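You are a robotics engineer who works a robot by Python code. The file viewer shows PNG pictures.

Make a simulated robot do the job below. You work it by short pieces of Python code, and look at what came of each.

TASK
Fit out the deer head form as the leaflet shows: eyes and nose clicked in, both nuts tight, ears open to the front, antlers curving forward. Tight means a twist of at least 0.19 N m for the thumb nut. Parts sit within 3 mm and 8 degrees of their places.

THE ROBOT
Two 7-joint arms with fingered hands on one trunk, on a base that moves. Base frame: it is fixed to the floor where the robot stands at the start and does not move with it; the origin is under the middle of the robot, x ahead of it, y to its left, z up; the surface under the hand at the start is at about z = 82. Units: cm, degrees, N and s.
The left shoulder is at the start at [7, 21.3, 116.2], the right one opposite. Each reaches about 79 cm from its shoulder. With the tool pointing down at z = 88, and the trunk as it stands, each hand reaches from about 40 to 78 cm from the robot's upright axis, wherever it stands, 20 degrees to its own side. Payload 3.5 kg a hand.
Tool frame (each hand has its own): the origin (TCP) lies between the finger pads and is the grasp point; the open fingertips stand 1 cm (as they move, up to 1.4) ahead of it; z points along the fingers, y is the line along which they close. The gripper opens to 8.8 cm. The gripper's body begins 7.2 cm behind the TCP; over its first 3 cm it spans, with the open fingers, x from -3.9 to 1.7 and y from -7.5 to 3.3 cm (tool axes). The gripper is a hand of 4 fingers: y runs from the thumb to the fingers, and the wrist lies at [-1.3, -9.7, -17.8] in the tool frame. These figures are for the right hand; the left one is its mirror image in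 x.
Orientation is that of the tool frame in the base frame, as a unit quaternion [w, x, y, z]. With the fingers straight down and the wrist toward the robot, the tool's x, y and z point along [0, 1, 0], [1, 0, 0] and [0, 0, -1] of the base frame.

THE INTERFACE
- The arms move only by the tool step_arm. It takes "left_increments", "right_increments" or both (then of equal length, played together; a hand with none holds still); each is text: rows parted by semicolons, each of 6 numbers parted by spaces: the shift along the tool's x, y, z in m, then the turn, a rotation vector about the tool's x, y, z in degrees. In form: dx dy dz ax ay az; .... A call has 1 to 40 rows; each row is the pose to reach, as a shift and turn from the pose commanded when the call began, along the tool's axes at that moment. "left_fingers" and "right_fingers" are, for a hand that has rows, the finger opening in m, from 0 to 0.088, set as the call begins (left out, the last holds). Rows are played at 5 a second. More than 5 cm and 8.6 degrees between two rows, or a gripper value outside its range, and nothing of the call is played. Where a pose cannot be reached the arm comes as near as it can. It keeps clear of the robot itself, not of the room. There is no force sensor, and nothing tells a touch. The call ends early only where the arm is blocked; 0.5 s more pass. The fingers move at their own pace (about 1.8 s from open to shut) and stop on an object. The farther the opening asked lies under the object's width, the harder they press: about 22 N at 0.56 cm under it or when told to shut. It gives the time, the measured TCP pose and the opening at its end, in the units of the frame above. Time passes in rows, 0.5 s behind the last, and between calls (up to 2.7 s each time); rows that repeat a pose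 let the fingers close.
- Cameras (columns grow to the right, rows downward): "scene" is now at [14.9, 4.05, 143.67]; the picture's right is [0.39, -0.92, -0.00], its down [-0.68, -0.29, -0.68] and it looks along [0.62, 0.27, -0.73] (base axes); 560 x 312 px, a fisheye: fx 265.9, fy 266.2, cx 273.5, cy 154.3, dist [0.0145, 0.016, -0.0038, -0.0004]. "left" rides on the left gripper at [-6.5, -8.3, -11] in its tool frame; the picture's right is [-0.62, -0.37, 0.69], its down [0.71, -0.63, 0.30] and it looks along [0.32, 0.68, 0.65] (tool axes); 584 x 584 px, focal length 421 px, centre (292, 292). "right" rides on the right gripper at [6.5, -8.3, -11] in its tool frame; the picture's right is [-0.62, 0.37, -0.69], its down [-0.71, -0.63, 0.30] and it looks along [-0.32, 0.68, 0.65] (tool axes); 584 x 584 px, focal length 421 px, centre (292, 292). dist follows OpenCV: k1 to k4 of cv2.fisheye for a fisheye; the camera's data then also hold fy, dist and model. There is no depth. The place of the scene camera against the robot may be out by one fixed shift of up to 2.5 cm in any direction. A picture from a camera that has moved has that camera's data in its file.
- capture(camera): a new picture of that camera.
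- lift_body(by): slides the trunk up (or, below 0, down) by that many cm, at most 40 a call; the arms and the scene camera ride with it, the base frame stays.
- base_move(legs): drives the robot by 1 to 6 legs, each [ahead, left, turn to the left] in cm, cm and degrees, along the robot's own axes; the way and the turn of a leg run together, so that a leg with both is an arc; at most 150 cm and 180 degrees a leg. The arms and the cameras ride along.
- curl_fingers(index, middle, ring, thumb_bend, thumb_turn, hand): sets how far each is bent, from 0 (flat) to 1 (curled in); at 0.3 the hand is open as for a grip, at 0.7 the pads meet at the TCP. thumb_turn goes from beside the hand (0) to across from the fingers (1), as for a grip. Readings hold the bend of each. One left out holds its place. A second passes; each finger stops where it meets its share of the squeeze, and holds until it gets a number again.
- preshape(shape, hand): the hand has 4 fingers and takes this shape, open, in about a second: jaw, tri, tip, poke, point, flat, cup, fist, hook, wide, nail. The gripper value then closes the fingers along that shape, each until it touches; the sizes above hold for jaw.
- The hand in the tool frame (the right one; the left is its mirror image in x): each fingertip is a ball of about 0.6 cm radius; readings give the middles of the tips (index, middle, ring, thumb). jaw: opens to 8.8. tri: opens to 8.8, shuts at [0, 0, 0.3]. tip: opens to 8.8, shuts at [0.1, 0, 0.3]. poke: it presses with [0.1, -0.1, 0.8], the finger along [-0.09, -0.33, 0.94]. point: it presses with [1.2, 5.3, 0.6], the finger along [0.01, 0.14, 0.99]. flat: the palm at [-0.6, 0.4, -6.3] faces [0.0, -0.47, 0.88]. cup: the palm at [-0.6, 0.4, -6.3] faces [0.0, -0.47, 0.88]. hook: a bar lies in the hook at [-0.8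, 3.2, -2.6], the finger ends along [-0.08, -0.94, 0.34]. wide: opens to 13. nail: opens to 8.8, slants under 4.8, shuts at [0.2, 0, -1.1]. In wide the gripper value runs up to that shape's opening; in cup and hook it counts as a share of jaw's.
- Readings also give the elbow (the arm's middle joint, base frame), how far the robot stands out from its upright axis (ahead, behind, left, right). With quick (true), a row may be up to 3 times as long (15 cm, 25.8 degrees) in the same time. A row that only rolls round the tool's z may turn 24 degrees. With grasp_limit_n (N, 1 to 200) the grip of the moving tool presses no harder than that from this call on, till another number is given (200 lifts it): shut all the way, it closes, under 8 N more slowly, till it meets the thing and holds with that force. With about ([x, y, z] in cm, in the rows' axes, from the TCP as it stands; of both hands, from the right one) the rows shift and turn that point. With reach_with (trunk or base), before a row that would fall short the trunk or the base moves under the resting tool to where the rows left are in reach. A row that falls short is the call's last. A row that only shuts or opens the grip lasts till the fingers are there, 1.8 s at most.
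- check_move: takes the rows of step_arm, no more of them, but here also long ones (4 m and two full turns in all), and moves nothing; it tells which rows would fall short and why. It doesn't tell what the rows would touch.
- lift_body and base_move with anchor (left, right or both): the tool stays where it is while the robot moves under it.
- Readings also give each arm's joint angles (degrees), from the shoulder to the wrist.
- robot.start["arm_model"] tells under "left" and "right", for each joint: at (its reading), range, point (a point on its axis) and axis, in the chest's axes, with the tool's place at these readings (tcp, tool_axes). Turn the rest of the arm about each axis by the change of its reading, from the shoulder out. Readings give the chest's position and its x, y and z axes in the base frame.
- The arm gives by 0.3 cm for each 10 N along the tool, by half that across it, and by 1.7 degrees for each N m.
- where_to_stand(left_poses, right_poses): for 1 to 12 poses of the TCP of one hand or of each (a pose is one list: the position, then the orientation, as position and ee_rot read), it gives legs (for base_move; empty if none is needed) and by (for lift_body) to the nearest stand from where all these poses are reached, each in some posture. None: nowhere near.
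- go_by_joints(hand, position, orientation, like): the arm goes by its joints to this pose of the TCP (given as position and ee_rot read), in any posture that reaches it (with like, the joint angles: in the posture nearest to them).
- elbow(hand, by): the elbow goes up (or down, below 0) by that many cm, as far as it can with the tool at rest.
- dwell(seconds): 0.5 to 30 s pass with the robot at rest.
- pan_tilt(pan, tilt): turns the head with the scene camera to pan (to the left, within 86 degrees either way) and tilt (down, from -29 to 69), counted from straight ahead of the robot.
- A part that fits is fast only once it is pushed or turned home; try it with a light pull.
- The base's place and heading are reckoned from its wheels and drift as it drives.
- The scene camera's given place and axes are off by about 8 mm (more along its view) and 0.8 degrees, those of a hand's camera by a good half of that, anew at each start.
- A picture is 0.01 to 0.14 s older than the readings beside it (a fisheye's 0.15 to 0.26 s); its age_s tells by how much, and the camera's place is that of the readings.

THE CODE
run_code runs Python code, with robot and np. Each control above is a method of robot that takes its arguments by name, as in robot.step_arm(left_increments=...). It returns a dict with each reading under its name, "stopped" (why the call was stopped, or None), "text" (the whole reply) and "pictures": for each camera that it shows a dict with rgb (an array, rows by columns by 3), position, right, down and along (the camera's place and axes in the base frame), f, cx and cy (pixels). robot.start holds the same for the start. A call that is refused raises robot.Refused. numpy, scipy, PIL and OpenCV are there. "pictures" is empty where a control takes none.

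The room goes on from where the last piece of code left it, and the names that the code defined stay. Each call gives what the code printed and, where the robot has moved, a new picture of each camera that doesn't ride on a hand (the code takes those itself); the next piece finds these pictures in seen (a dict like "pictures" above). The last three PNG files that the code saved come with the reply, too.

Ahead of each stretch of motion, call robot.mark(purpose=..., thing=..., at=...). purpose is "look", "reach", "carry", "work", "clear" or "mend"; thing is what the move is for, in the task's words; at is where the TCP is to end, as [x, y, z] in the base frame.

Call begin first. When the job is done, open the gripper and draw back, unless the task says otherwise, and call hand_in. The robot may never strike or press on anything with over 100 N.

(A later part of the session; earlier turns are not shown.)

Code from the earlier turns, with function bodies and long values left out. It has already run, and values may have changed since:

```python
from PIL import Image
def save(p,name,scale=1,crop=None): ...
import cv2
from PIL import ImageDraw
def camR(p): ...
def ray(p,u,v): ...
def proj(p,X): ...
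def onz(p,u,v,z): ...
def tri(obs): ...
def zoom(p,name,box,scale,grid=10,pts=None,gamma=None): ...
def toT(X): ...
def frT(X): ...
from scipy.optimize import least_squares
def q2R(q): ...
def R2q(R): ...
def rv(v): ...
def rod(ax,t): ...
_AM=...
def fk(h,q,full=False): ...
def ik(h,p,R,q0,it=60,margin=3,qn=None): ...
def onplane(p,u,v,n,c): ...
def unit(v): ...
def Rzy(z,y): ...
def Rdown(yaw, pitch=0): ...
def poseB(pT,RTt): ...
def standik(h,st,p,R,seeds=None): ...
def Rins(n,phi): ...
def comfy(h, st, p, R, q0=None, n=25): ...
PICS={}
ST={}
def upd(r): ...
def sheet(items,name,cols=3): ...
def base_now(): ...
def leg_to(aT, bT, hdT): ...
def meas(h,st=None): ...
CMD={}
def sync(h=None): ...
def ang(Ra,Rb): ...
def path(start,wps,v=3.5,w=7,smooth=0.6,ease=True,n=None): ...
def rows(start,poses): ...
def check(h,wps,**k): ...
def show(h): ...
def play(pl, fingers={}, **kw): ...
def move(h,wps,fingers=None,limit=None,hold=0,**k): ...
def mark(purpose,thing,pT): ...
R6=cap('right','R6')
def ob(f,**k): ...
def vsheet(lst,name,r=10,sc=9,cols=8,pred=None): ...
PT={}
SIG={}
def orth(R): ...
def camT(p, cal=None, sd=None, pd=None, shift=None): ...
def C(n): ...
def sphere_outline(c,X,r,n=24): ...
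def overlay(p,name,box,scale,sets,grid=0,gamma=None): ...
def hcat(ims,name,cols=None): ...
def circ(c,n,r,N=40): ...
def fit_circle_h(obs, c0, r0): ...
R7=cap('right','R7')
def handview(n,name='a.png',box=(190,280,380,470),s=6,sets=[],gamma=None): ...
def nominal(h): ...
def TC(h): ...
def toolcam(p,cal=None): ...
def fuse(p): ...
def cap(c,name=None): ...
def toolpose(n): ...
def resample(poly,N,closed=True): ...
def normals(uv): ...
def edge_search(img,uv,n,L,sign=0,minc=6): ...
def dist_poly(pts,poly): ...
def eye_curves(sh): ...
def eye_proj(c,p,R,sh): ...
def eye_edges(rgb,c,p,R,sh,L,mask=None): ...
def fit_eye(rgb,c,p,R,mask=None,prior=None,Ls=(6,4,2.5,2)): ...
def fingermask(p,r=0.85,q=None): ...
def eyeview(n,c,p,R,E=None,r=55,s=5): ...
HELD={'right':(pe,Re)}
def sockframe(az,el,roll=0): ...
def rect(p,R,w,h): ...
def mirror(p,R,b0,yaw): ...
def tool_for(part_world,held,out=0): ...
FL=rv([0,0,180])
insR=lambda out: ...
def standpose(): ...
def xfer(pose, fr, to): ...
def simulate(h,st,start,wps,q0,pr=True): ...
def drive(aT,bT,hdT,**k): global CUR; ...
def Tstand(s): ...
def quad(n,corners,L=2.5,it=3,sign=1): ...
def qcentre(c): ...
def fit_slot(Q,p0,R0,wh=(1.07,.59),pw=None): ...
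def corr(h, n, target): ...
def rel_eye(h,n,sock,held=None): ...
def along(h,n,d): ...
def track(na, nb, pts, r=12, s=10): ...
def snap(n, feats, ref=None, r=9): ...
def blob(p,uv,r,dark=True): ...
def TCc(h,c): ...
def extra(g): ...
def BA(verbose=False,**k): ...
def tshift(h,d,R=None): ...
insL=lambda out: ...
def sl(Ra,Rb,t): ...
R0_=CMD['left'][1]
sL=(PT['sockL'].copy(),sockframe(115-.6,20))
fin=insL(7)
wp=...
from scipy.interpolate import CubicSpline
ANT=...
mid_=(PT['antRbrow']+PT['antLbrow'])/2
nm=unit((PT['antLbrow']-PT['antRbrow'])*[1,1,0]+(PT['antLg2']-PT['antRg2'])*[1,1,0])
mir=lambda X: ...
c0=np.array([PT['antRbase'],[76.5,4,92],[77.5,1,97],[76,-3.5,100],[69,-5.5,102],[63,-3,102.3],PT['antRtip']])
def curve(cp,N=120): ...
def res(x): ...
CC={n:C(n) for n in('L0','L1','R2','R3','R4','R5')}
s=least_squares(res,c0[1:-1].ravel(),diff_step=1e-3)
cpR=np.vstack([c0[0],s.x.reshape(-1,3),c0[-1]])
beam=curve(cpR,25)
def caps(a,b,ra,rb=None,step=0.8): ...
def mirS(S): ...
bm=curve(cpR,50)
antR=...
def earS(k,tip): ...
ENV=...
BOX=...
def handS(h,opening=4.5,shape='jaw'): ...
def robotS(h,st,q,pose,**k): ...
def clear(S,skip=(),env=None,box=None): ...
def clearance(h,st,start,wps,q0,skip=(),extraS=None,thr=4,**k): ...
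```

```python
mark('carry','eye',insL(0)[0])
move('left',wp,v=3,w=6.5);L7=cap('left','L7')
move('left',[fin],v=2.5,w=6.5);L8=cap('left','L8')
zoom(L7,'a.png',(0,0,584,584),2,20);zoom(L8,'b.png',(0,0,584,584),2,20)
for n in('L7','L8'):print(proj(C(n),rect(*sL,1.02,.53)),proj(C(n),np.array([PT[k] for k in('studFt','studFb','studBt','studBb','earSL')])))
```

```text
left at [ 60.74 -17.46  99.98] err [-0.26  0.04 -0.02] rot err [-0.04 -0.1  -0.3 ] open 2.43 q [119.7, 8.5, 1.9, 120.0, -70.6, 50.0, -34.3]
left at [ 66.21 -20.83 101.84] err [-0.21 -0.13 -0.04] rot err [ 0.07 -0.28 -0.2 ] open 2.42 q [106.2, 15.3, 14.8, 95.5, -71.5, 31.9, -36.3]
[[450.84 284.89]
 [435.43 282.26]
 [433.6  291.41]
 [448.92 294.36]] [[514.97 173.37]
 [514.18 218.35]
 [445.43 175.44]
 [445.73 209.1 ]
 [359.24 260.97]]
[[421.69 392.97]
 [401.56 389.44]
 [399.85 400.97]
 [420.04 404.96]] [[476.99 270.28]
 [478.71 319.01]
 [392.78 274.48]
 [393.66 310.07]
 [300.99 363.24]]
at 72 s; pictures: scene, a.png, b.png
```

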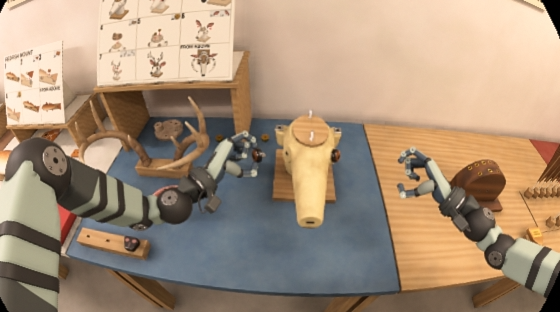

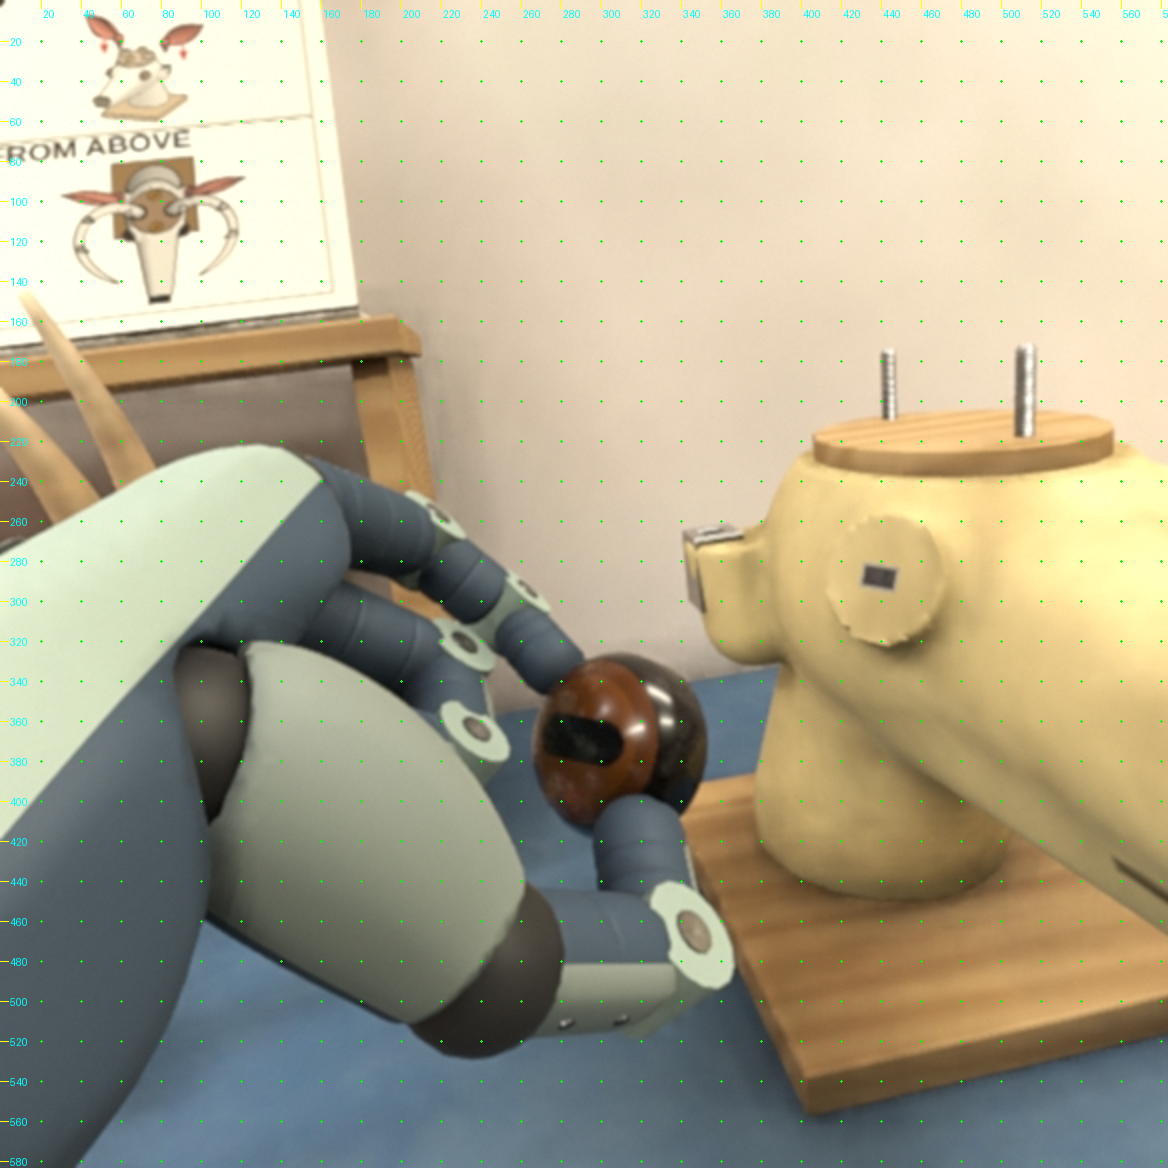

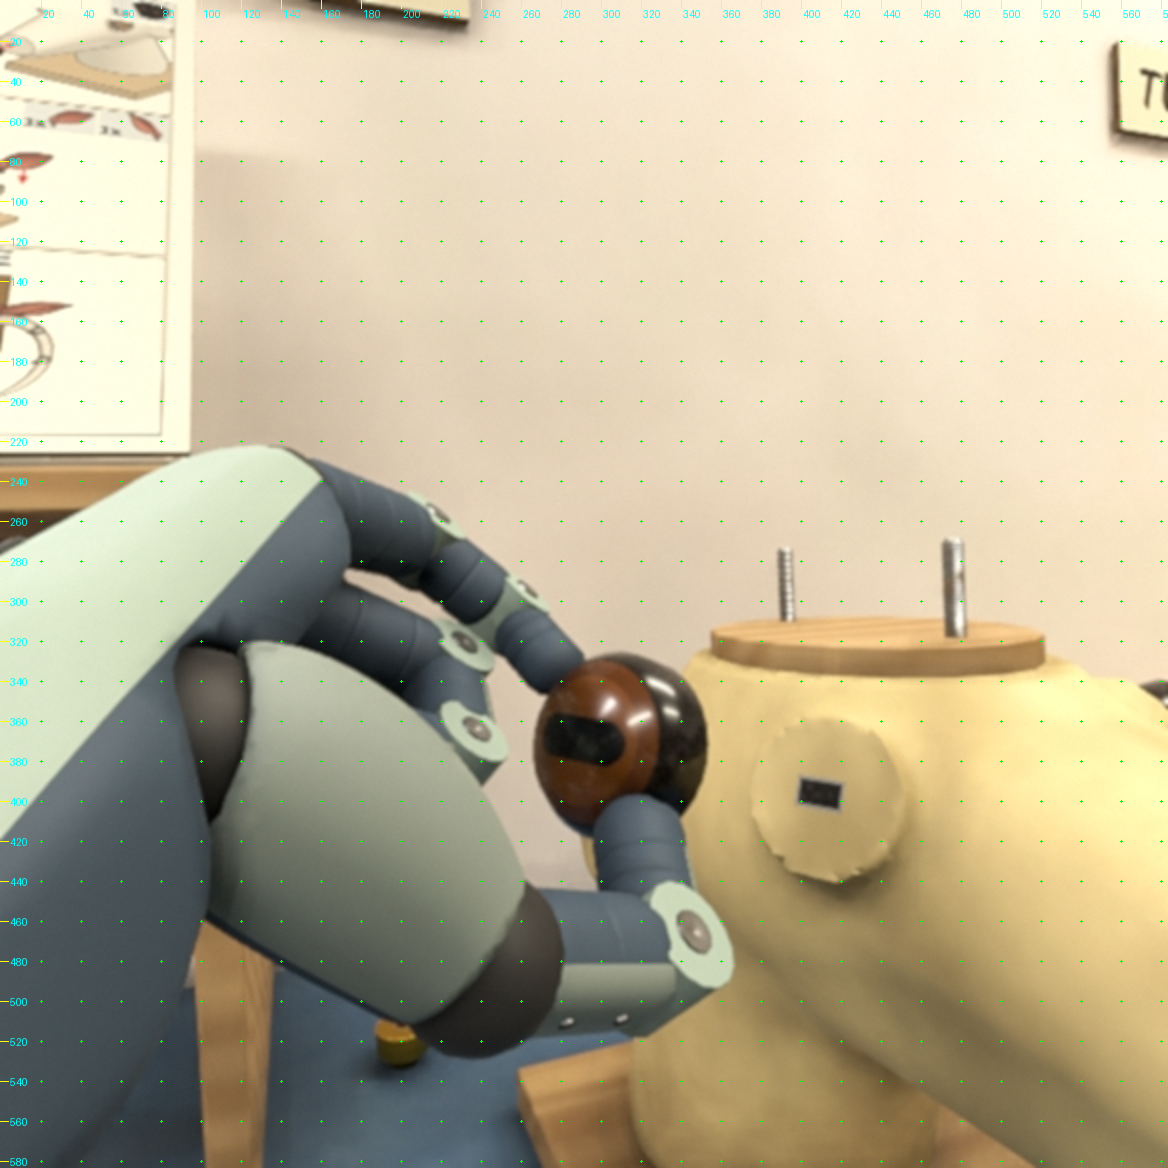

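```python
QL={n:quad(n,proj(C(n),rect(*sL,1.02,.53))+d,L=3) for n,d in(('L7',(-3,-.5)),('L8',(-1.5,-1)))}
for n in QL: ob('sockL',**{n:qcentre(QL[n])})
SIG['sockL']=.4
ob('studFt',L7=(512.3,172.5),L8=(475.7,269.3));ob('studFb',L7=(511.5,216.8),L8=(477.3,317.3));ob('studBt',L7=(443.3,174.7),L8=(391.7,273.6));ob('studBb',L7=(444,208.3),L8=(392.7,309));ob('earSL',L7=(356,266));ob('baseFL',L7=(403.5,539.5));ob('baseBL',L8=(258,534));ob('nut2',L8=(199,512.5))
SIG['earSL']=1
BA();sL=fit_slot(QL,PT['sockL'],sL[1]);print(sL)
pe,Re,E=rel_eye('left','L8',sL);HELD['left']=(pe,Re)
move('left',[corr('left','L8',insL(2.9))],v=1.5);L9=cap('left','L9')
uv=proj(C('L9'),rect(*sL,1.02,.53));QL['L9']=quad('L9',uv,L=4);print(uv-QL['L9']);ob('sockL',L9=qcentre(QL['L9']))
snap('L9',['studFt','studFb','studBt','studBb'],'L8')
BA();sL=fit_slot(QL,PT['sockL'],sL[1]);pe,Re,E=rel_eye('left','L9',sL)
overlay(L9,'a.png',(240,230,480,450),5,[proj(C('L9'),rect(*sL,1.02,.53)),QL['L9'],np.vstack(E)],10)
```

```text
rms 0.4877328903555836 prior rms 0.44973039138219006 it 3
  outlier baseBL L0 [-2.29  0.05]
  outlier tabFL L1 [ 3.12 -0.49]
  outlier antLbase L1 [-0.73  2.21]
  outlier pup1 R5 [1.96 0.83]
  outlier antRtip R5 [-0.22  2.04]
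left [-0.28 -0.03  0.31  0.24  0.45  0.78] +- [0.07 0.07 0.06 0.11 0.12 0.09]
right [-0.14 -0.03 -1.   -0.57 -0.05  0.7 ] +- [0.07 0.07 0.07 0.11 0.1  0.1 ]
slot [ 68.78 -26.41  99.64  -0.26  -1.14   0.53   1.03   0.53] 0.6634878441993786
(array([ 68.78, -26.41,  99.64]), array([[-0.92,  0.15, -0.37],
       [-0.4 , -0.31,  0.86],
       [ 0.02,  0.94,  0.35]]))
L8 in tool [-0.11 -0.09 -0.03] [-0.03 -0.11 -0.99] | in socket frame [ 0.26 -0.07  6.66] peg tip [ 0.11 -0.    5.37] tilt [ 6.49 -3.16] roll -1.6 rms 0.19
left at [ 67.91 -23.94 100.64] err [-0.15 -0.07  0.01] rot err [0.13 0.05 0.03] open 2.42 q [106.1, 11.0, 16.5, 87.6, -61.9, 26.8, -22.9]
[[ 2.02  2.53]
 [-3.58  1.28]
 [-4.46  1.18]
 [ 1.96  3.18]]
rms 0.5157337140384891 prior rms 0.45792671572734894 it 2
  outlier baseBL L0 [-2.33  0.02]
  outlier tabFL L1 [ 3.14 -0.48]
  outlier antLbase L1 [-0.73  2.21]
  outlier pup1 R5 [1.96 0.8 ]
  outlier antRtip R5 [-0.22  2.04]
left [-0.3  -0.03  0.31  0.2   0.5   0.8 ] +- [0.07 0.07 0.06 0.11 0.11 0.09]
right [-0.12 -0.03 -1.   -0.58 -0.07  0.68] +- [0.07 0.07 0.06 0.11 0.1  0.09]
slot [ 68.73 -26.4   99.66   0.16  -1.49   0.47   0.92   0.52] 3.221562790680324
L9 in tool [-0.1  -0.1  -0.02] [-0.02 -0.1  -0.99] | in socket frame [-0.05  0.03  2.89] peg tip [-0.07  0.02  1.59] tilt [1.08 0.54] roll -0.3 rms 0.22
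at 74 s; pictures: scene, a.png
```

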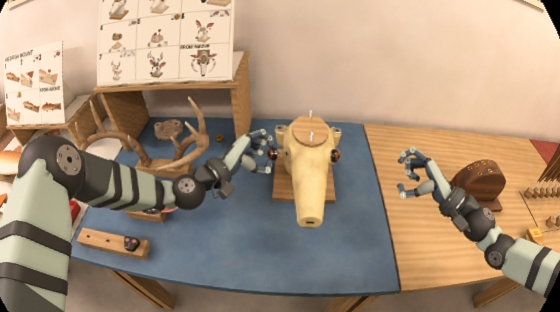

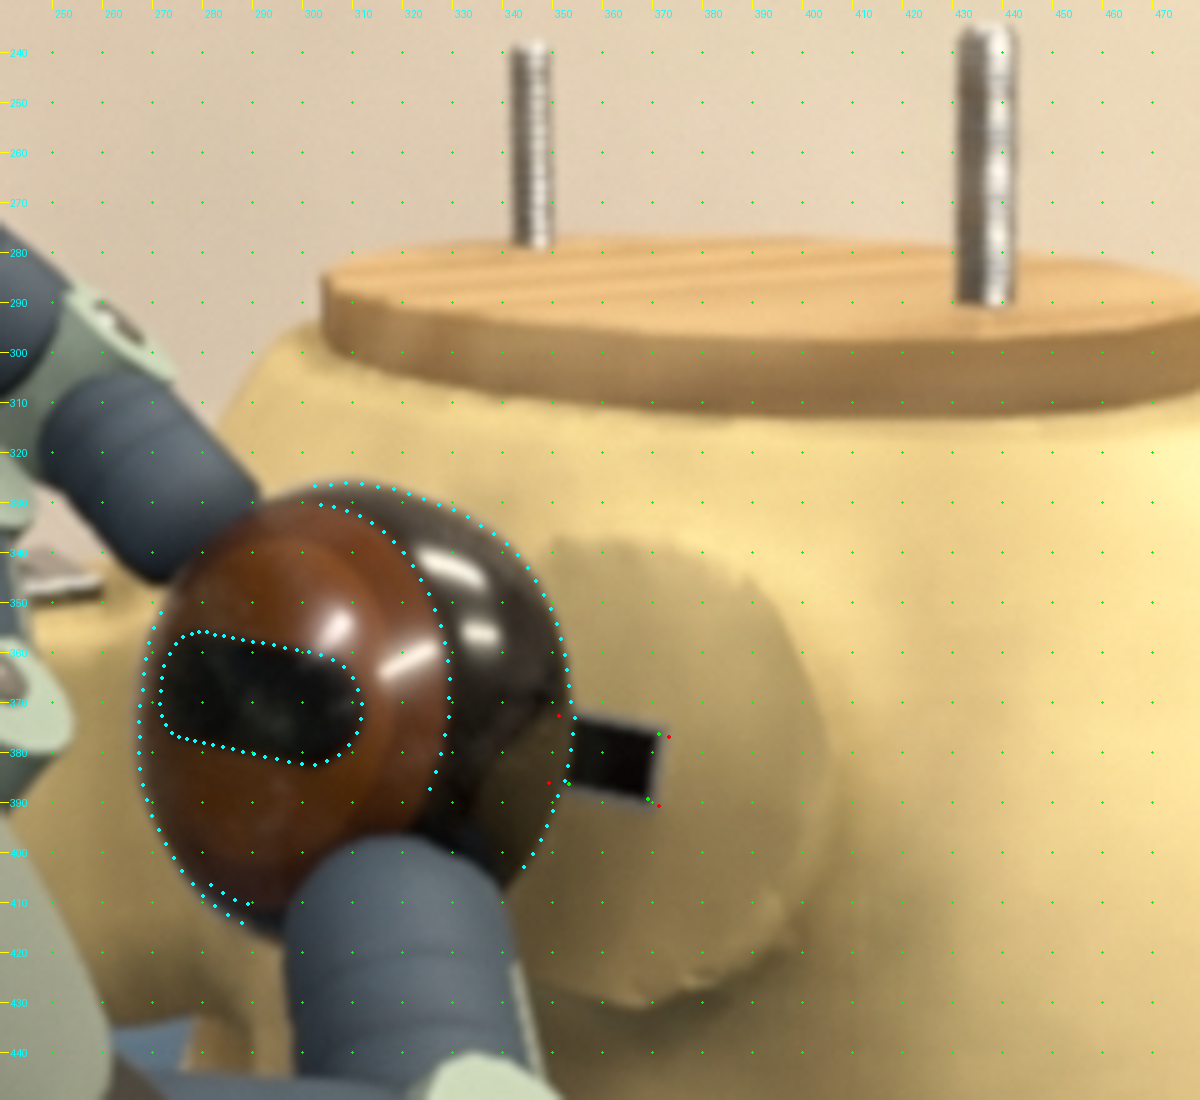

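```python
q9=QL.pop('L9');sL=fit_slot(QL,PT['sockL'],sL[1])
uv=proj(C('L9'),rect(*sL,1.02,.53));ob('sockL',L9=qcentre(uv)+(q9-uv)[[0,3]].mean(0));QL['L9']=q9[[0,3]]
BA();sL=fit_slot(QL,PT['sockL'],sL[1]);pe,Re,E=rel_eye('left','L9',sL);HELD['left']=(pe,Re)
mark('work','eye',insL(0)[0])
move('left',[corr('left','L9',insL(1.6)),corr('left','L9',insL(0.6))],v=0.5)
L10=cap('left','L10');snap('L10',['studFt','studFb','studBt','studBb'],'L9');BA();sL=fit_slot(QL,PT['sockL'],sL[1]);pe,Re,E=rel_eye('left','L10',sL)
overlay(L10,'a.png',(240,230,480,450),5,[proj(C('L10'),circ(sL[0],sL[1][:,2],1.85)),np.vstack(E)],10)
```

```text
slot [ 68.76 -26.39  99.64  -0.28  -0.51  -0.35   1.05   0.53] 0.6078268704384424
rms 0.488908733392149 prior rms 0.44889943049592657 it 2
  outlier baseBL L0 [-2.3   0.04]
  outlier tabFL L1 [ 3.12 -0.48]
  outlier antLbase L1 [-0.74  2.22]
  outlier pup1 R5 [1.94 0.82]
  outlier antRtip R5 [-0.22  2.06]
left [-0.28 -0.03  0.31  0.23  0.45  0.77] +- [0.07 0.07 0.06 0.11 0.11 0.09]
right [-0.14 -0.03 -1.   -0.56 -0.05  0.7 ] +- [0.07 0.07 0.06 0.11 0.1  0.09]
slot [ 68.85 -26.43  99.63  -0.41  -0.18   0.35   1.05   0.53] 0.751875438770517
L9 in tool [-0.11 -0.1  -0.01] [-0.02 -0.1  -0.99] | in socket frame [ 0.13 -0.02  2.95] peg tip [ 0.09 -0.02  1.65] tilt [ 1.79 -0.2 ] roll -0.1 rms 0.22
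left at [ 68.99 -25.83  99.71] err [ 0.03  0.05 -0.1 ] rot err [ 0.04 -0.13  0.1 ] open 2.42 q [103.3, 8.4, 18.3, 81.8, -59.5, 25.4, -19.2]
rms 0.4880133325447103 prior rms 0.446928846869083 it 2
  outlier baseBL L0 [-2.31  0.03]
  outlier tabFL L1 [ 3.12 -0.48]
  outlier antLbase L1 [-0.74  2.22]
  outlier pup1 R5 [1.94 0.82]
  outlier antRtip R5 [-0.22  2.07]
left [-0.26 -0.03  0.32  0.22  0.44  0.77] +- [0.07 0.07 0.06 0.11 0.11 0.09]
right [-0.16 -0.02 -1.   -0.54 -0.04  0.7 ] +- [0.07 0.07 0.06 0.11 0.1  0.09]
slot [ 68.85 -26.42  99.64  -0.27  -0.13   0.07   1.05   0.53] 0.7534777457740189
L10 in tool [-0.11 -0.11  0.01] [-0.02 -0.1  -0.99] | in socket frame [-0.12  0.    0.48] peg tip [-0.12  0.01 -0.82] tilt [ 0.18 -0.19] roll -0.5 rms 0.27
at 76 s; pictures: scene, a.png
```

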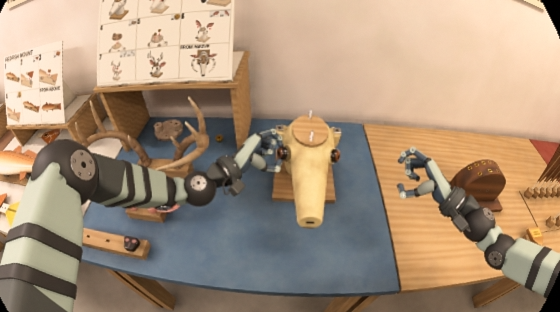

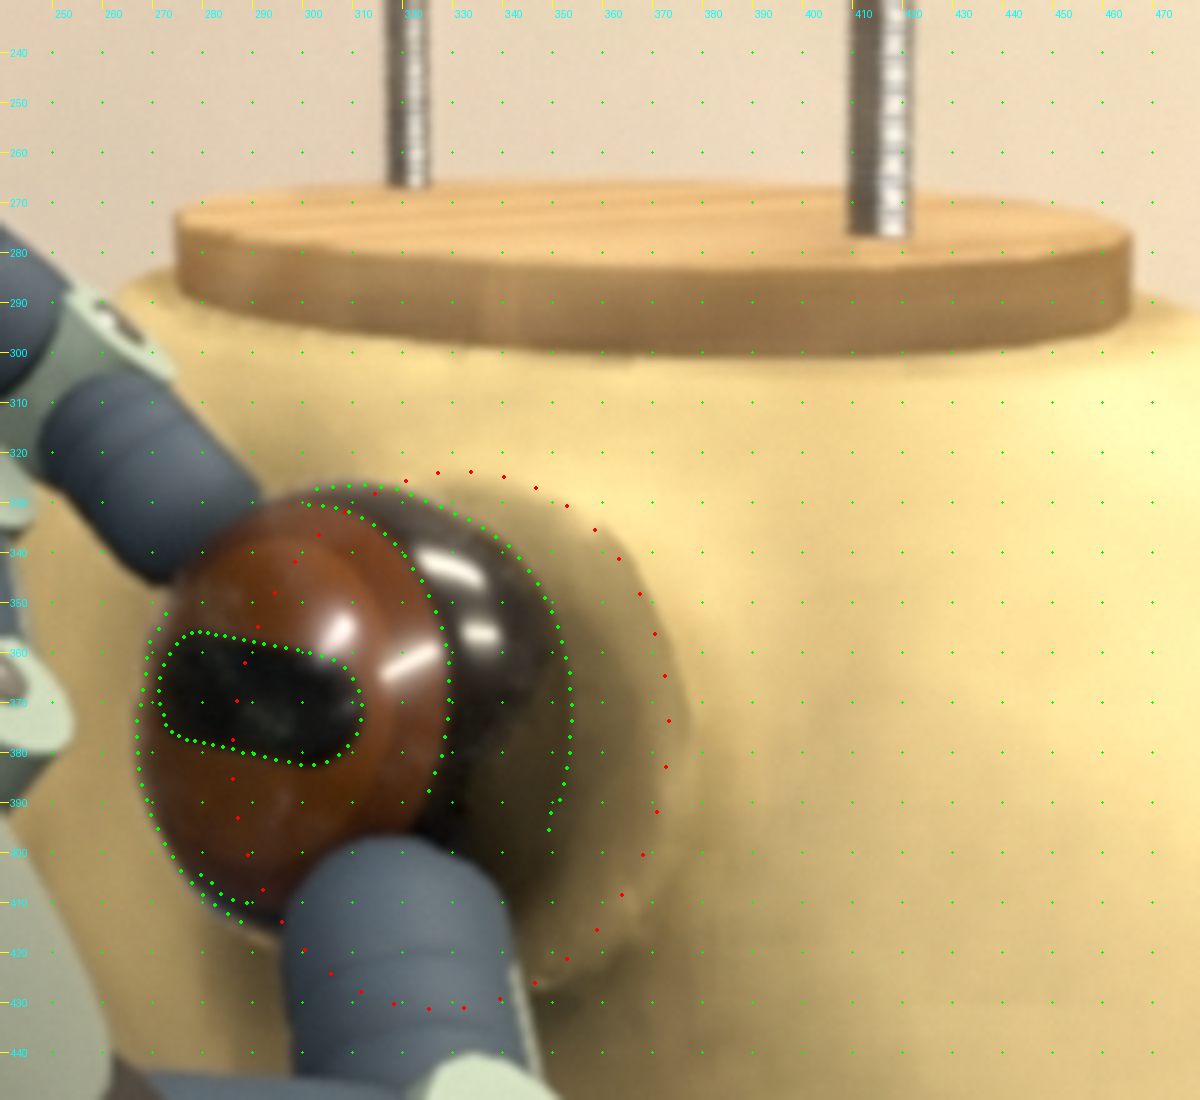

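```python
nl=sL[1][:,2]
move('left',[(CMD['left'][0]-nl*1.15+sL[1][:,0]*.05,CMD['left'][1])],v=0.25,fingers=0,limit=12,hold=1)
L11=cap('left','L11');rel_eye('left','L11',sL,(pe,Re));print(ST['left_fingertips'])
move('left',[along('left',nl,0.55)],v=0.3,fingers=0,limit=6,hold=1)
L12=cap('left','L12');rel_eye('left','L12',sL,(pe,Re))
move('left',[along('left',nl,0.8)],v=0.3)
L13=cap('left','L13');print(ST['left_fingertips'])
t,R=toolpose('L13');rel_eye('left','L13',sL,(R.T@(sL[0]-t),R.T@sL[1]@FL))
hcat([zoom(PICS[n],None,(250,290,400,450),3.5,10) for n in('L11','L12','L13')],'a.png')
```

```text
left at [ 69.21 -26.52  99.54] err [-0.09  0.39  0.14] rot err [-0.13 -0.4   0.44] open 2.29 q [102.4, 7.4, 19.0, 80.5, -58.5, 26.1, -18.8]
L11 in tool [-0.13 -0.11  0.02] [-0.05 -0.14 -0.99] | in socket frame [-0.09  0.03 -0.2 ] peg tip [-0.17  0.05 -1.5 ] tilt [ 3.32 -0.83] roll -1.0 rms 0.24
[[-0.21, 1.7, -1.01], [0.62, -0.23, -4.85], [2.1, -0.4, -5.53], [-0.08, -2.13, -1.14]]
left at [ 69.11 -26.41  99.56] err [-0.01  0.02 -0.04] rot err [ 0.02 -0.18  0.23] open 2.28 q [102.9, 7.7, 18.7, 81.3, -59.0, 26.0, -19.1]
L12 in tool [-0.08 -0.05  0.1 ] [-0.05 -0.16 -0.99] | in socket frame [-0.16 -0.03 -0.18] peg tip [-0.26  0.   -1.48] tilt [ 4.15 -1.19] roll -0.7 rms 0.23
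left at [ 68.69 -25.73 100.03] err [-0.17 -0.01  0.15] rot err [ 0.02 -0.13 -0.1 ] open 1.21 q [103.7, 8.6, 18.1, 82.6, -59.7, 25.5, -19.5]
[[-0.31, 1.0, -1.12], [0.66, -0.35, -4.25], [2.13, -0.56, -4.93], [-0.15, -1.43, -1.31]]
L13 in tool [0.05 0.04 0.94] [-0.06 -0.17 -0.98] | in socket frame [-0.04  0.04 -0.1 ] peg tip [-0.14  0.07 -1.4 ] tilt [ 4.48 -1.2 ] roll -0.4 rms 0.26
at 80 s; pictures: scene, a.png
```

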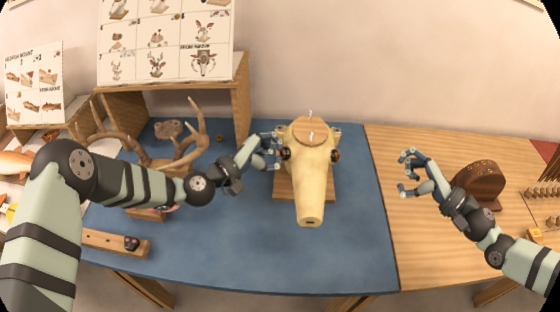

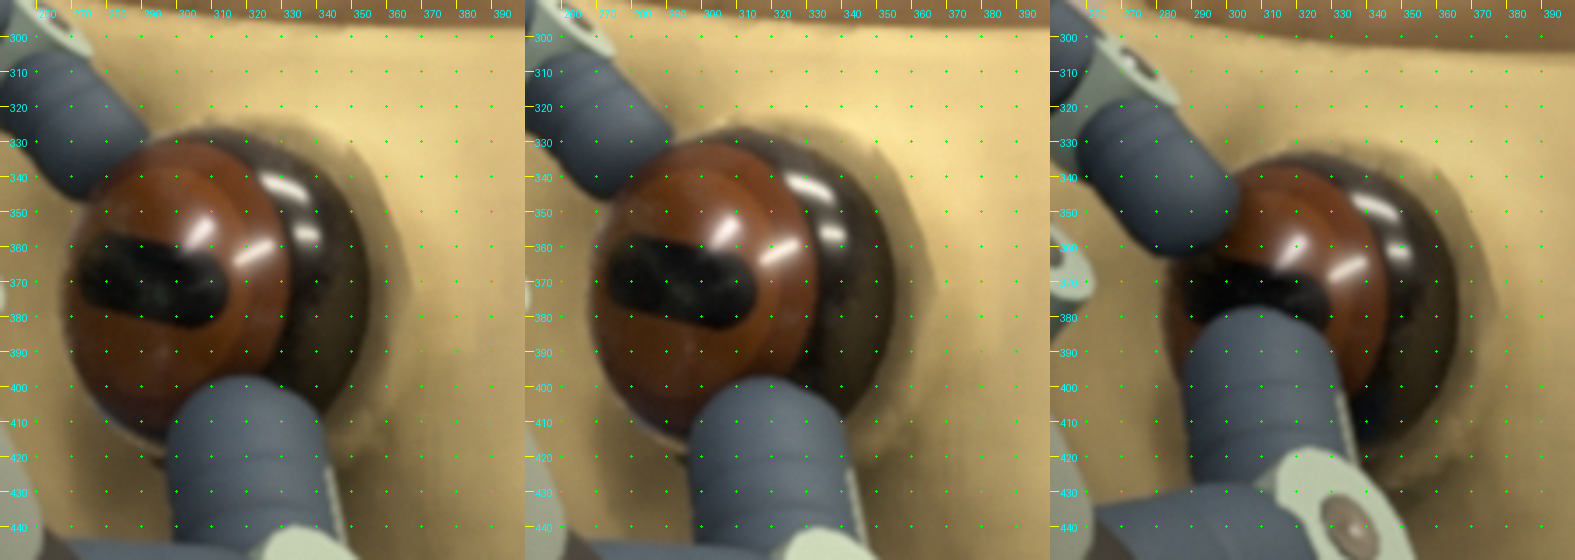

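```python
def rectify(n,c,u,v,half,ppc=60,gamma=.7,grid=1.0,cam=None):
    cam=cam or C(n);N=int(2*half*ppc);s=(np.arange(N)-N/2+.5)/ppc;X=np.array(c)+s[None,:,None]*np.array(u)+(-s)[:,None,None]*np.array(v)
    uv=proj(cam,X.reshape(-1,3)).reshape(N,N,2).astype('float32');a=cv2.remap(PICS[n]['rgb'].astype('uint8'),uv[...,0],uv[...,1],cv2.INTER_CUBIC)
    im=Image.fromarray((255*(a/255.)**gamma).astype('uint8'));d=ImageDraw.Draw(im)
    g=np.arange(-np.floor(half/grid),np.floor(half/grid)+1)*grid
    for x in g:
        for y in g: d.ellipse([N/2+x*ppc-1.2,N/2-y*ppc-1.2,N/2+x*ppc+1.2,N/2-y*ppc+1.2],fill=(0,255,0) if x or y else (255,0,0))
    d.text((3,3),n,fill=(255,255,0));return im
nc=(PT['nosL']+PT['nosR'])/2-[.6,0,0];print(nc)
ims=[rectify(n,nc,[0,-1,0],[1,0,0],3.3) for n in('R4','R5','L1')]
ims+=[zoom(PICS[n],None,(u-20,v-20,u+20,v+20),10,5) for n,(u,v) in(('S0',(400,173)),('S2',(303,118)),('S9',(310,221)))]
ims+=[zoom(R6,None,(504,180,584,280),4,10),zoom(R7,None,(504,150,584,250),4,10),zoom(PICS['R19'],None,(0,484,100,584),4,10)]
hcat(ims,'a.png',3)
```

```text
[49.7  10.55 86.43]
at 80 s; pictures: a.png
```

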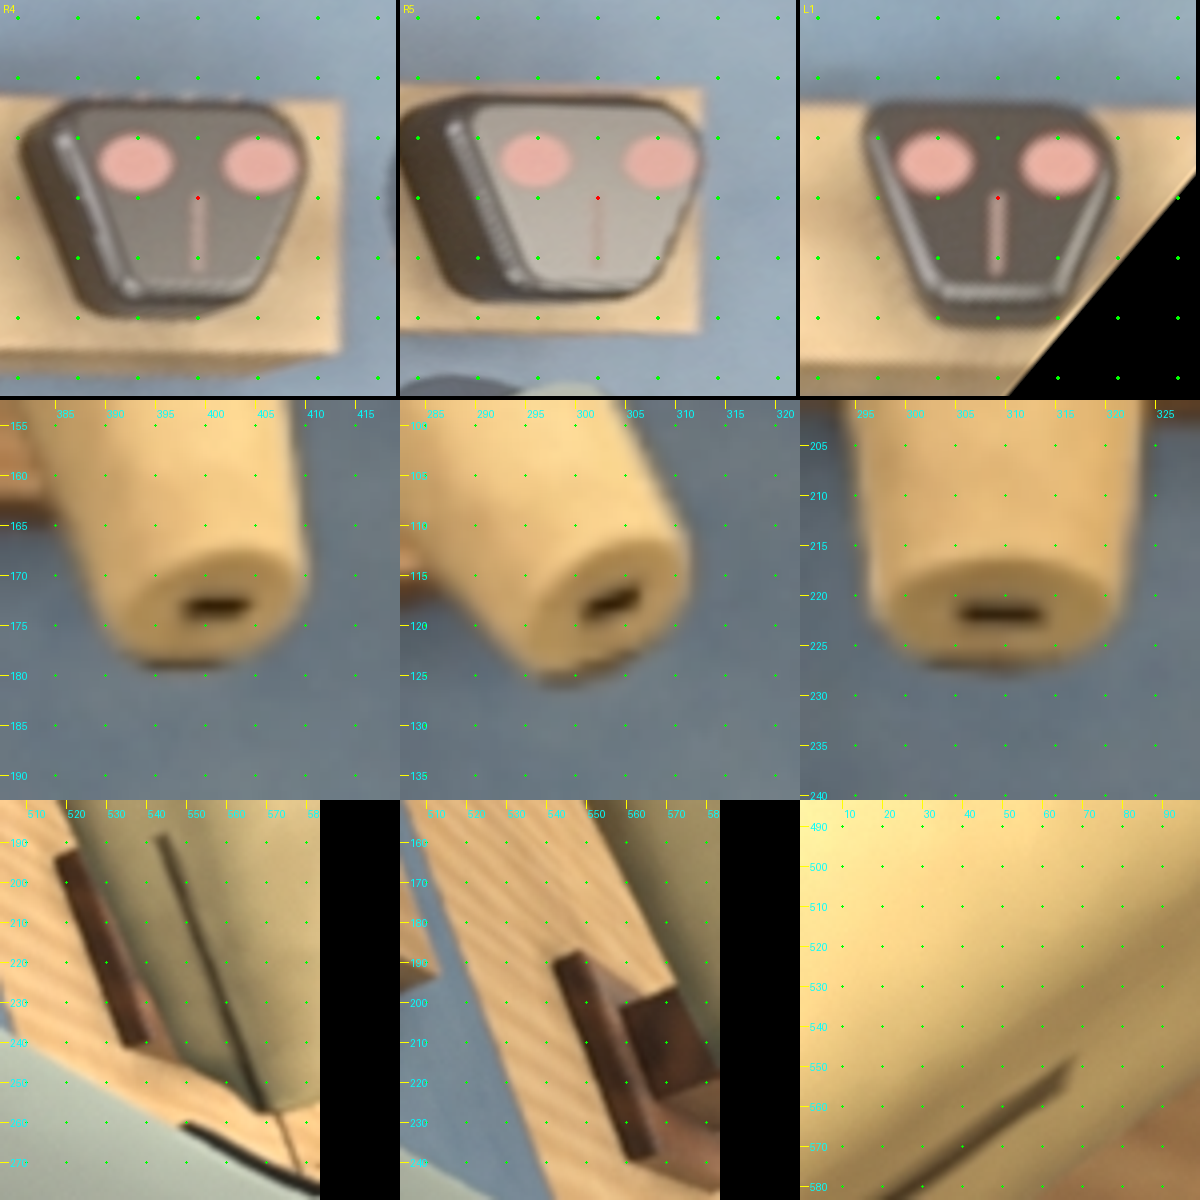

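```python
Ra=CMD['left'][1];Rb=Rdown(-90.8);gN=np.array([nc[0]+.8,nc[1],85.85])
wp=[along('left',nl,4),([60,-16,99],sl(Ra,Rb,.15)),([53,-6,95],sl(Ra,Rb,.55)),([gN[0],gN[1]-1,94],Rb)]
o=clearance('left',standpose(),CMD['left'],wp+[(gN,Rb)],ST['left_joint angles'],skip=('form','eyeblk'),opening=6)
nN=unit([-np.cos(np.radians(10)),0.01,-np.sin(np.radians(10))]);Rn=Rzy(-nN,[0,-1,0]);print(Rn)
wp2=[(gN,Rb),(gN+[0,0,6],Rb),([48,-8,94],sl(Rb,Rn,.35)),([45,-25,95],sl(Rb,Rn,.85)),(PT['noseS']+nN*7,Rn),(PT['noseS']+nN*1.2,Rn)]
o2=clearance('left',standpose(),(gN,Rb),wp2[1:],o[-1][0],skip=('form','eyeblk'))
for q,e in o2[::4]+o2[-1:]:print(q.round(),round(e,2))
check('left',wp+wp2)
```

```text
clearance {('hand', 'antR'): (2.1, 7), ('wrist', 'antR'): (2.2, 0), ('fore', 'antR'): (2.2, 0), ('hand', 'table'): (2.9, 19)} of 20 ik err 0.0
[[-0.17 -0.01  0.98]
 [ 0.   -1.   -0.01]
 [ 0.98 -0.    0.17]]
clearance {('hand', 'table'): (2.2, 19)} of 20 ik err 6.81
[111.  19. -35.  74. -78. -36. -81.] 0.0
[ 126.   -1.  -43.  112.  -78.  -14. -104.] 0.01
[ 128.   -8.  -29.  142.  -82.   20. -142.] 0.18
[ 119.   -7.   -1.  142.  -82.   48. -170.] 5.73
[102. -21.  38. 128.  37. 113. -93.] 0.77
[100. -21.  39. 115.  58. 110. -74.] 0.01
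38 rows: left hand would fall short: row 28, 29, 30, 31, 32, 33, 34, 35, 36, 37, 38 (row 28: joint 4 at its end (1 is at the shoulder); short by 1.7 cm and 5.0 degrees; another posture of the arm reaches the last pose; with reach_with the robot looks for a place from which the rows are in reach)
left fingertips at the last pose, as now bent (base frame): [[59.7, -11.0, 95.2], [56.4, -11.3, 95.6], [55.4, -11.4, 96.9], [59.0, -9.6, 95.2]]
at 80 s; pictures: scene
```

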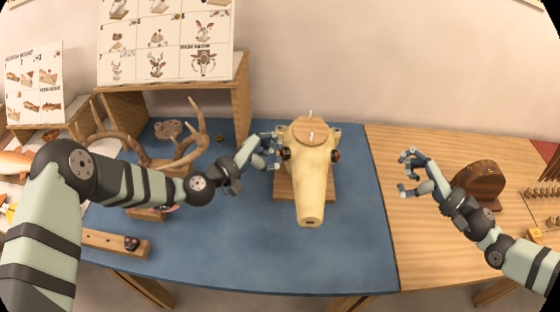

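```python
def margin(h,q): r=_AM[h]['rng'];return np.minimum(q-r[:,0],r[:,1]-q).min()
def simc(h,st,start,wps,q0,gain=4):
    # like simulate, but the elbow drifts away from joint limits
    q=np.array(q0,float);Rc=rv([0,0,st[2]]);out=[];rng=_AM[h]['rng']
    for p,R in path(start,wps):
        pc,Rr=Rc.T@(p-[st[0],st[1],st[3]]),Rc.T@R
        q,e=ik(h,pc,Rr,q,margin=1)
        for _ in range(2):
            pp,RR,pts,axs=fk(h,q,True);N=np.linalg.svd(np.r_[np.cross(axs,pp-pts).T,15*axs.T])[2][-1]
            d=np.minimum(q-rng[:,0],rng[:,1]-q);g=np.where(q-rng[:,0]<rng[:,1]-q,1,-1)*np.maximum(25-d,0)/25
            q,e=ik(h,pc,Rr,q+N*np.clip(N@g*gain*2,-gain,gain),margin=1)
        out.append((q,e))
    return out
wp2=[(gN,Rb),(gN+[0,0,6],Rb),([49,-8,93],sl(Rb,Rn,.35)),([46,-24,94],sl(Rb,Rn,.85)),(PT['noseS']+nN*6,Rn),(PT['noseS']+nN*1.2,Rn)]
for st in [(-2,-26,5,116),(-6,-26,5,116),(-4,-18,0,116),(-6,-12,0,116),(-2,-10,-10,116),(-8,-20,0,116),(0,-5,-10,116),(-4,-18,0,108),(0,-12,-10,108)]:
    b=comfy('left',st,gN,Rb,q0=[111,19,-35,74,-70,-36,-81])
    if not b: print(st,'-');continue
    o=simc('left',st,wp2[0],wp2[1:],b[1]);print(st,round(b[0]),b[1].round(),'path margin',round(min(margin('left',q) for q,e in o)),round(max(e for q,e in o),2),o[-1][0].round())
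```

```text
(-2, -26, 5, 116) 44 [  99.   34.   23.   47.  -11.  -71. -111.] path margin 1 3.82 [  98.  -22.    1.   88.  -83.   67. -171.]
(-6, -26, 5, 116) -
(-4, -18, 0, 116) 55 [ 105.   34.   22.   62.   -7.  -60. -109.] path margin 1 3.15 [  97.  -21.   13.   81.  -58.   71. -162.]
(-6, -12, 0, 116) 52 [ 103.   29.   28.   61.   -2.  -57. -107.] path margin 0 0.01 [  90.  -22.   27.   67.  -39.   61. -157.]
(-2, -10, -10, 116) 51 [ 119.   45.   16.   88.    1.  -42. -111.] path margin 1 0.13 [  96.  -19.   21.   82.  -47.   77. -161.]
(-8, -20, 0, 116) 34 [  93.   30.   30.   36.   -5.  -74. -109.] path margin 2 0.01 [  95.  -17.   13.   75.  -53.   64. -156.]
(0, -5, -10, 116) 48 [ 121.   42.   17.   96.   -1.  -34. -106.] path margin 1 0.35 [  91.  -22.   30.   75.  -36.   75. -160.]
(-4, -18, 0, 108) 51 [ 118.   35.   19.   68.   -3.  -64. -107.] path margin 1 0.01 [ 112.  -17.   23.   94.  -48.   69. -157.]
(0, -12, -10, 108) 32 [138.  36. -10.  95. -23. -46. -96.] path margin 3 0.01 [119. -20.  39. 102.  30.  82. -93.]
at 80 s; pictures: none, as the robot has not moved
```

```python
def allpost(h,st,p,R,n=40,seed=0):
    rs=np.random.RandomState(seed);rng=_AM[h]['rng'];Rc=rv([0,0,st[2]]);pc,Rr=Rc.T@(np.array(p,float)-[st[0],st[1],st[3]]),Rc.T@R;out=[]
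    for _ in range(n):
        q,e=ik(h,pc,Rr,rs.uniform(rng[:,0]*.8,rng[:,1]*.9),margin=2,it=40)
        if e<.03 and all(np.abs(q-o).max()>14 for o in out): out.append(q)
    return sorted(out,key=lambda q:q[2])
def elb(h,st,q): return rv([0,0,st[2]])@fk(h,q,True)[2][3]+[st[0],st[1],st[3]]
pI=PT['noseS']+nN*4
for st in [standpose(),(0,-26,5,116),(0,-30,-10,116),(0,-26,5,104)]:
    print(np.round(st))
    for nm_,p,R in(('ins',pI,Rn),('pick',gN,Rb)):
        for q in allpost('left',st,p,R): print('   ',nm_,q.round(),round(margin('left',q)),elb('left',st,q).round())
```

```text
[  9. -26.   6. 116.]
    ins [ 54.  13.  55. 116. -81.  27. 105.] 3 [36.  2. 98.]
    ins [ 43.  18.  69. 118. -67.  22. 101.] 17 [32.  4. 94.]
    ins [ 25.  21.  90. 119. -47.  16.  95.] 25 [25.  5. 90.]
    ins [  8.  18. 110. 121. -28.  13.  89.] 23 [18.  3. 87.]
    ins [-15.   2. 139. 121.   5.  11.  77.] 8 [ 8. -6. 87.]
    pick [110.  21. -31.  74. -73. -38. -84.] 11 [ 39.  10. 123.]
    pick [ 119.   33.  -11.   83.  -37.  -50. -104.] 47 [ 35.  14. 126.]
    pick [ 121.   47.   15.   86.   11.  -53. -132.] 40 [ 31.  19. 124.]
    pick [ 112.   55.   38.   83.   38.  -50. -148.] 24 [ 29.  21. 121.]
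[  0 -26   5 116]
    ins [ 77.   4.  38.  99. -82.  41. 139.] 2 [ 33.  -2. 107.]
    ins [ 68.  12.  52. 101. -70.  32. 132.] 14 [ 31.   2. 103.]
    ins [ 56.  18.  69. 103. -58.  25. 125.] 26 [28.  4. 99.]
    ins [ 30.  19. 103. 106. -32.  15. 110.] 38 [19.  4. 92.]
    ins [ 19.  14. 118. 107. -19.  12. 102.] 29 [15.  2. 89.]
    ins [  3.   2. 140. 107.   3.  11.  88.] 7 [ 9. -5. 87.]
    pick [  67.   23. -117.    7.   73.  113.  126.] 2 [ 28.  12. 107.]
    pick [ 93.  32.   7.  37. -62. -67. -70.] 22 [ 29.  13. 115.]
    pick [101.  33.  10.  51. -37. -66. -92.] 47 [ 28.  14. 118.]
    pick [ 84.  32.  18.  23. -72. -75. -58.] 12 [ 28.  13. 111.]
    pick [ 103.   37.   27.   57.    9.  -67. -127.] 45 [ 28.  15. 119.]
    pick [ 75.  31.  35.  11. -74. -89. -54.] 9 [ 28.  12. 107.]
    pick [ 101.   38.   36.   55.   26.  -66. -140.] 32 [ 28.  15. 119.]
    pick [  97.   36.   47.   47.   48.  -66. -158.] 14 [ 29.  14. 117.]
[  0 -30 -10 116]
    ins [109. -20.   8. 122.  18. 113. -80.] 2 [ 35. -25. 122.]
    ins [ 62.  35.  53. 117. -82.  25. 118.] 2 [ 34.   1. 103.]
    ins [ 52.  39.  67. 119. -71.  21. 116.] 13 [ 32.   3. 100.]
    ins [ 28.  41.  99. 120. -50.  15. 110.] 24 [25.  5. 95.]
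    ins [ 14.  38. 118. 121. -37.  13. 106.] 23 [21.  4. 92.]
    ins [  3.  31. 134. 122. -24.  11. 101.] 13 [16.  2. 90.]
    pick [107.  54.  -9.  52. -57. -65. -85.] 27 [ 31.  11. 118.]
    pick [ 115.   55.   -6.   60.  -33.  -66. -104.] 49 [ 31.  11. 120.]
    pick [ 98.  54.  -6.  41. -73. -64. -70.] 11 [ 32.  10. 115.]
    pick [ 118.   59.    8.   64.    9.  -67. -134.] 38 [ 29.  12. 121.]
    pick [ 114.   61.   21.   61.   30.  -67. -150.] 22 [ 29.  12. 120.]
    pick [ 107.   61.   34.   56.   48.  -65. -164.] 8 [ 30.  12. 118.]
    pick [ 92.  54.  53.  34.  79. -66. 167.] 5 [ 33.   9. 115.]
[  0 -26   5 104]
    ins [101.   4.  38. 116. -80.  55. 145.] 4 [ 34.  -2. 107.]
    ins [ 77.  19.  67. 118. -57.  44. 131.] 26 [32.  5. 97.]
    ins [ 54.  21.  94. 120. -38.  38. 119.] 24 [27.  6. 87.]
    ins [ 41.  18. 108. 120. -27.  36. 112.] 24 [24.  4. 83.]
    ins [ 28.  12. 123. 121. -15.  34. 104.] 23 [20.  1. 79.]
    ins [ 15.   0. 138. 121.   1.  34.  95.] 9 [15. -5. 76.]
    pick [ -64.  144. -143.   55.   50.  -74. -152.] 2 [ 27.  14. 113.]
    pick [120.  34.   6.  60. -35. -74. -87.] 41 [ 26.  14. 114.]
    pick [110.  34.   7.  44. -69. -76. -57.] 15 [ 28.  14. 110.]
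    pick [ 122.   37.   20.   64.    9.  -74. -120.] 41 [ 25.  15. 115.]
    pick [ 120.   37.   29.   61.   30.  -74. -136.] 36 [ 26.  14. 114.]
    pick [ 97.  36.  30.  28. -82. -93. -39.] 2 [ 28.  14. 104.]
    pick [ 117.   36.   35.   57.   45.  -74. -148.] 24 [ 26.  14. 113.]
    pick [ 111.   32.   41.   44.   68.  -76. -169.] 3 [ 29.  12. 111.]
at 80 s; pictures: none, as the robot has not moved
```

```python
def worldfk(h,st,q):
    p,R=fk(h,q);Rc=rv([0,0,st[2]]);return Rc@p+[st[0],st[1],st[3]],Rc@R
def jclear(h,st,qa,qb,skip=(),n=21,pr=True,extraS=None,**k):
    best={}
    for i,t in enumerate(np.linspace(0,1,n)):
        q=qa+(qb-qa)*t;pose=worldfk(h,st,q);RS=robotS(h,st,q,pose,**k)
        if extraS is not None: RS['held']=np.c_[extraS[:,:3]@pose[1].T+pose[0],extraS[:,3]]
        if pr and i%4==0: print(pose[0].round(),pose[1][:,2],elb(h,st,q).round())
        for part,S in RS.items():
            for kk,d in clear(S,skip).items():
                if d<best.get((part,kk),(5,))[0]: best[(part,kk)]=(round(float(d),1),i)
    print(best)
st=standpose()
qb=comfy('left',st,PT['noseS']+nN*8,Rn,q0=[30,21,85,119,-50,16,95])[1]
for p0 in([47,9,95],[46,4,97]):
    qa=comfy('left',st,p0,Rb,q0=[119,33,-11,83,-37,-50,-104])[1];print(qa,qb)
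    jclear('left',st,qa,qb)
```

```text
[ 140.76   28.59  -20.88   99.87  -35.89  -52.64 -103.85] [ 14.22  21.78  93.1  123.35 -45.04  11.65  86.34]
[47.  9. 95.] [ 0.  0. -1.] [ 30.  12. 134.]
[42. -9. 87.] [-0.5  -0.32 -0.81] [ 37.  12. 125.]
[ 36. -25.  87.] [-0.73 -0.65 -0.18] [ 40.  10. 113.]
[ 34. -36.  94.] [-0.36 -0.74  0.57] [ 37.   8. 102.]
[ 40. -37.  99.] [ 0.46 -0.45  0.77] [30.  6. 94.]
[ 46. -32.  94.] [ 0.98 -0.01  0.17] [20.  5. 88.]
{('hand', 'table'): (1.5, 6), ('wrist', 'table'): (3.9, 9)}
[ 145.81   22.03  -20.33  109.45  -37.15  -47.21 -100.28] [ 14.22  21.78  93.1  123.35 -45.04  11.65  86.34]
[46.  4. 97.] [ 0.  0. -1.] [ 30.   9. 137.]
[ 40. -13.  89.] [-0.53 -0.31 -0.79] [ 38.   9. 127.]
[ 33. -28.  90.] [-0.77 -0.62 -0.14] [ 41.   8. 115.]
[ 33. -37.  97.] [-0.38 -0.7   0.6 ] [ 38.   7. 103.]
[ 39. -38. 101.] [ 0.45 -0.43  0.78] [31.  6. 94.]
[ 46. -32.  94.] [ 0.98 -0.01  0.17] [20.  5. 88.]
{('hand', 'table'): (4.4, 5)}
at 80 s; pictures: none, as the robot has not moved
```

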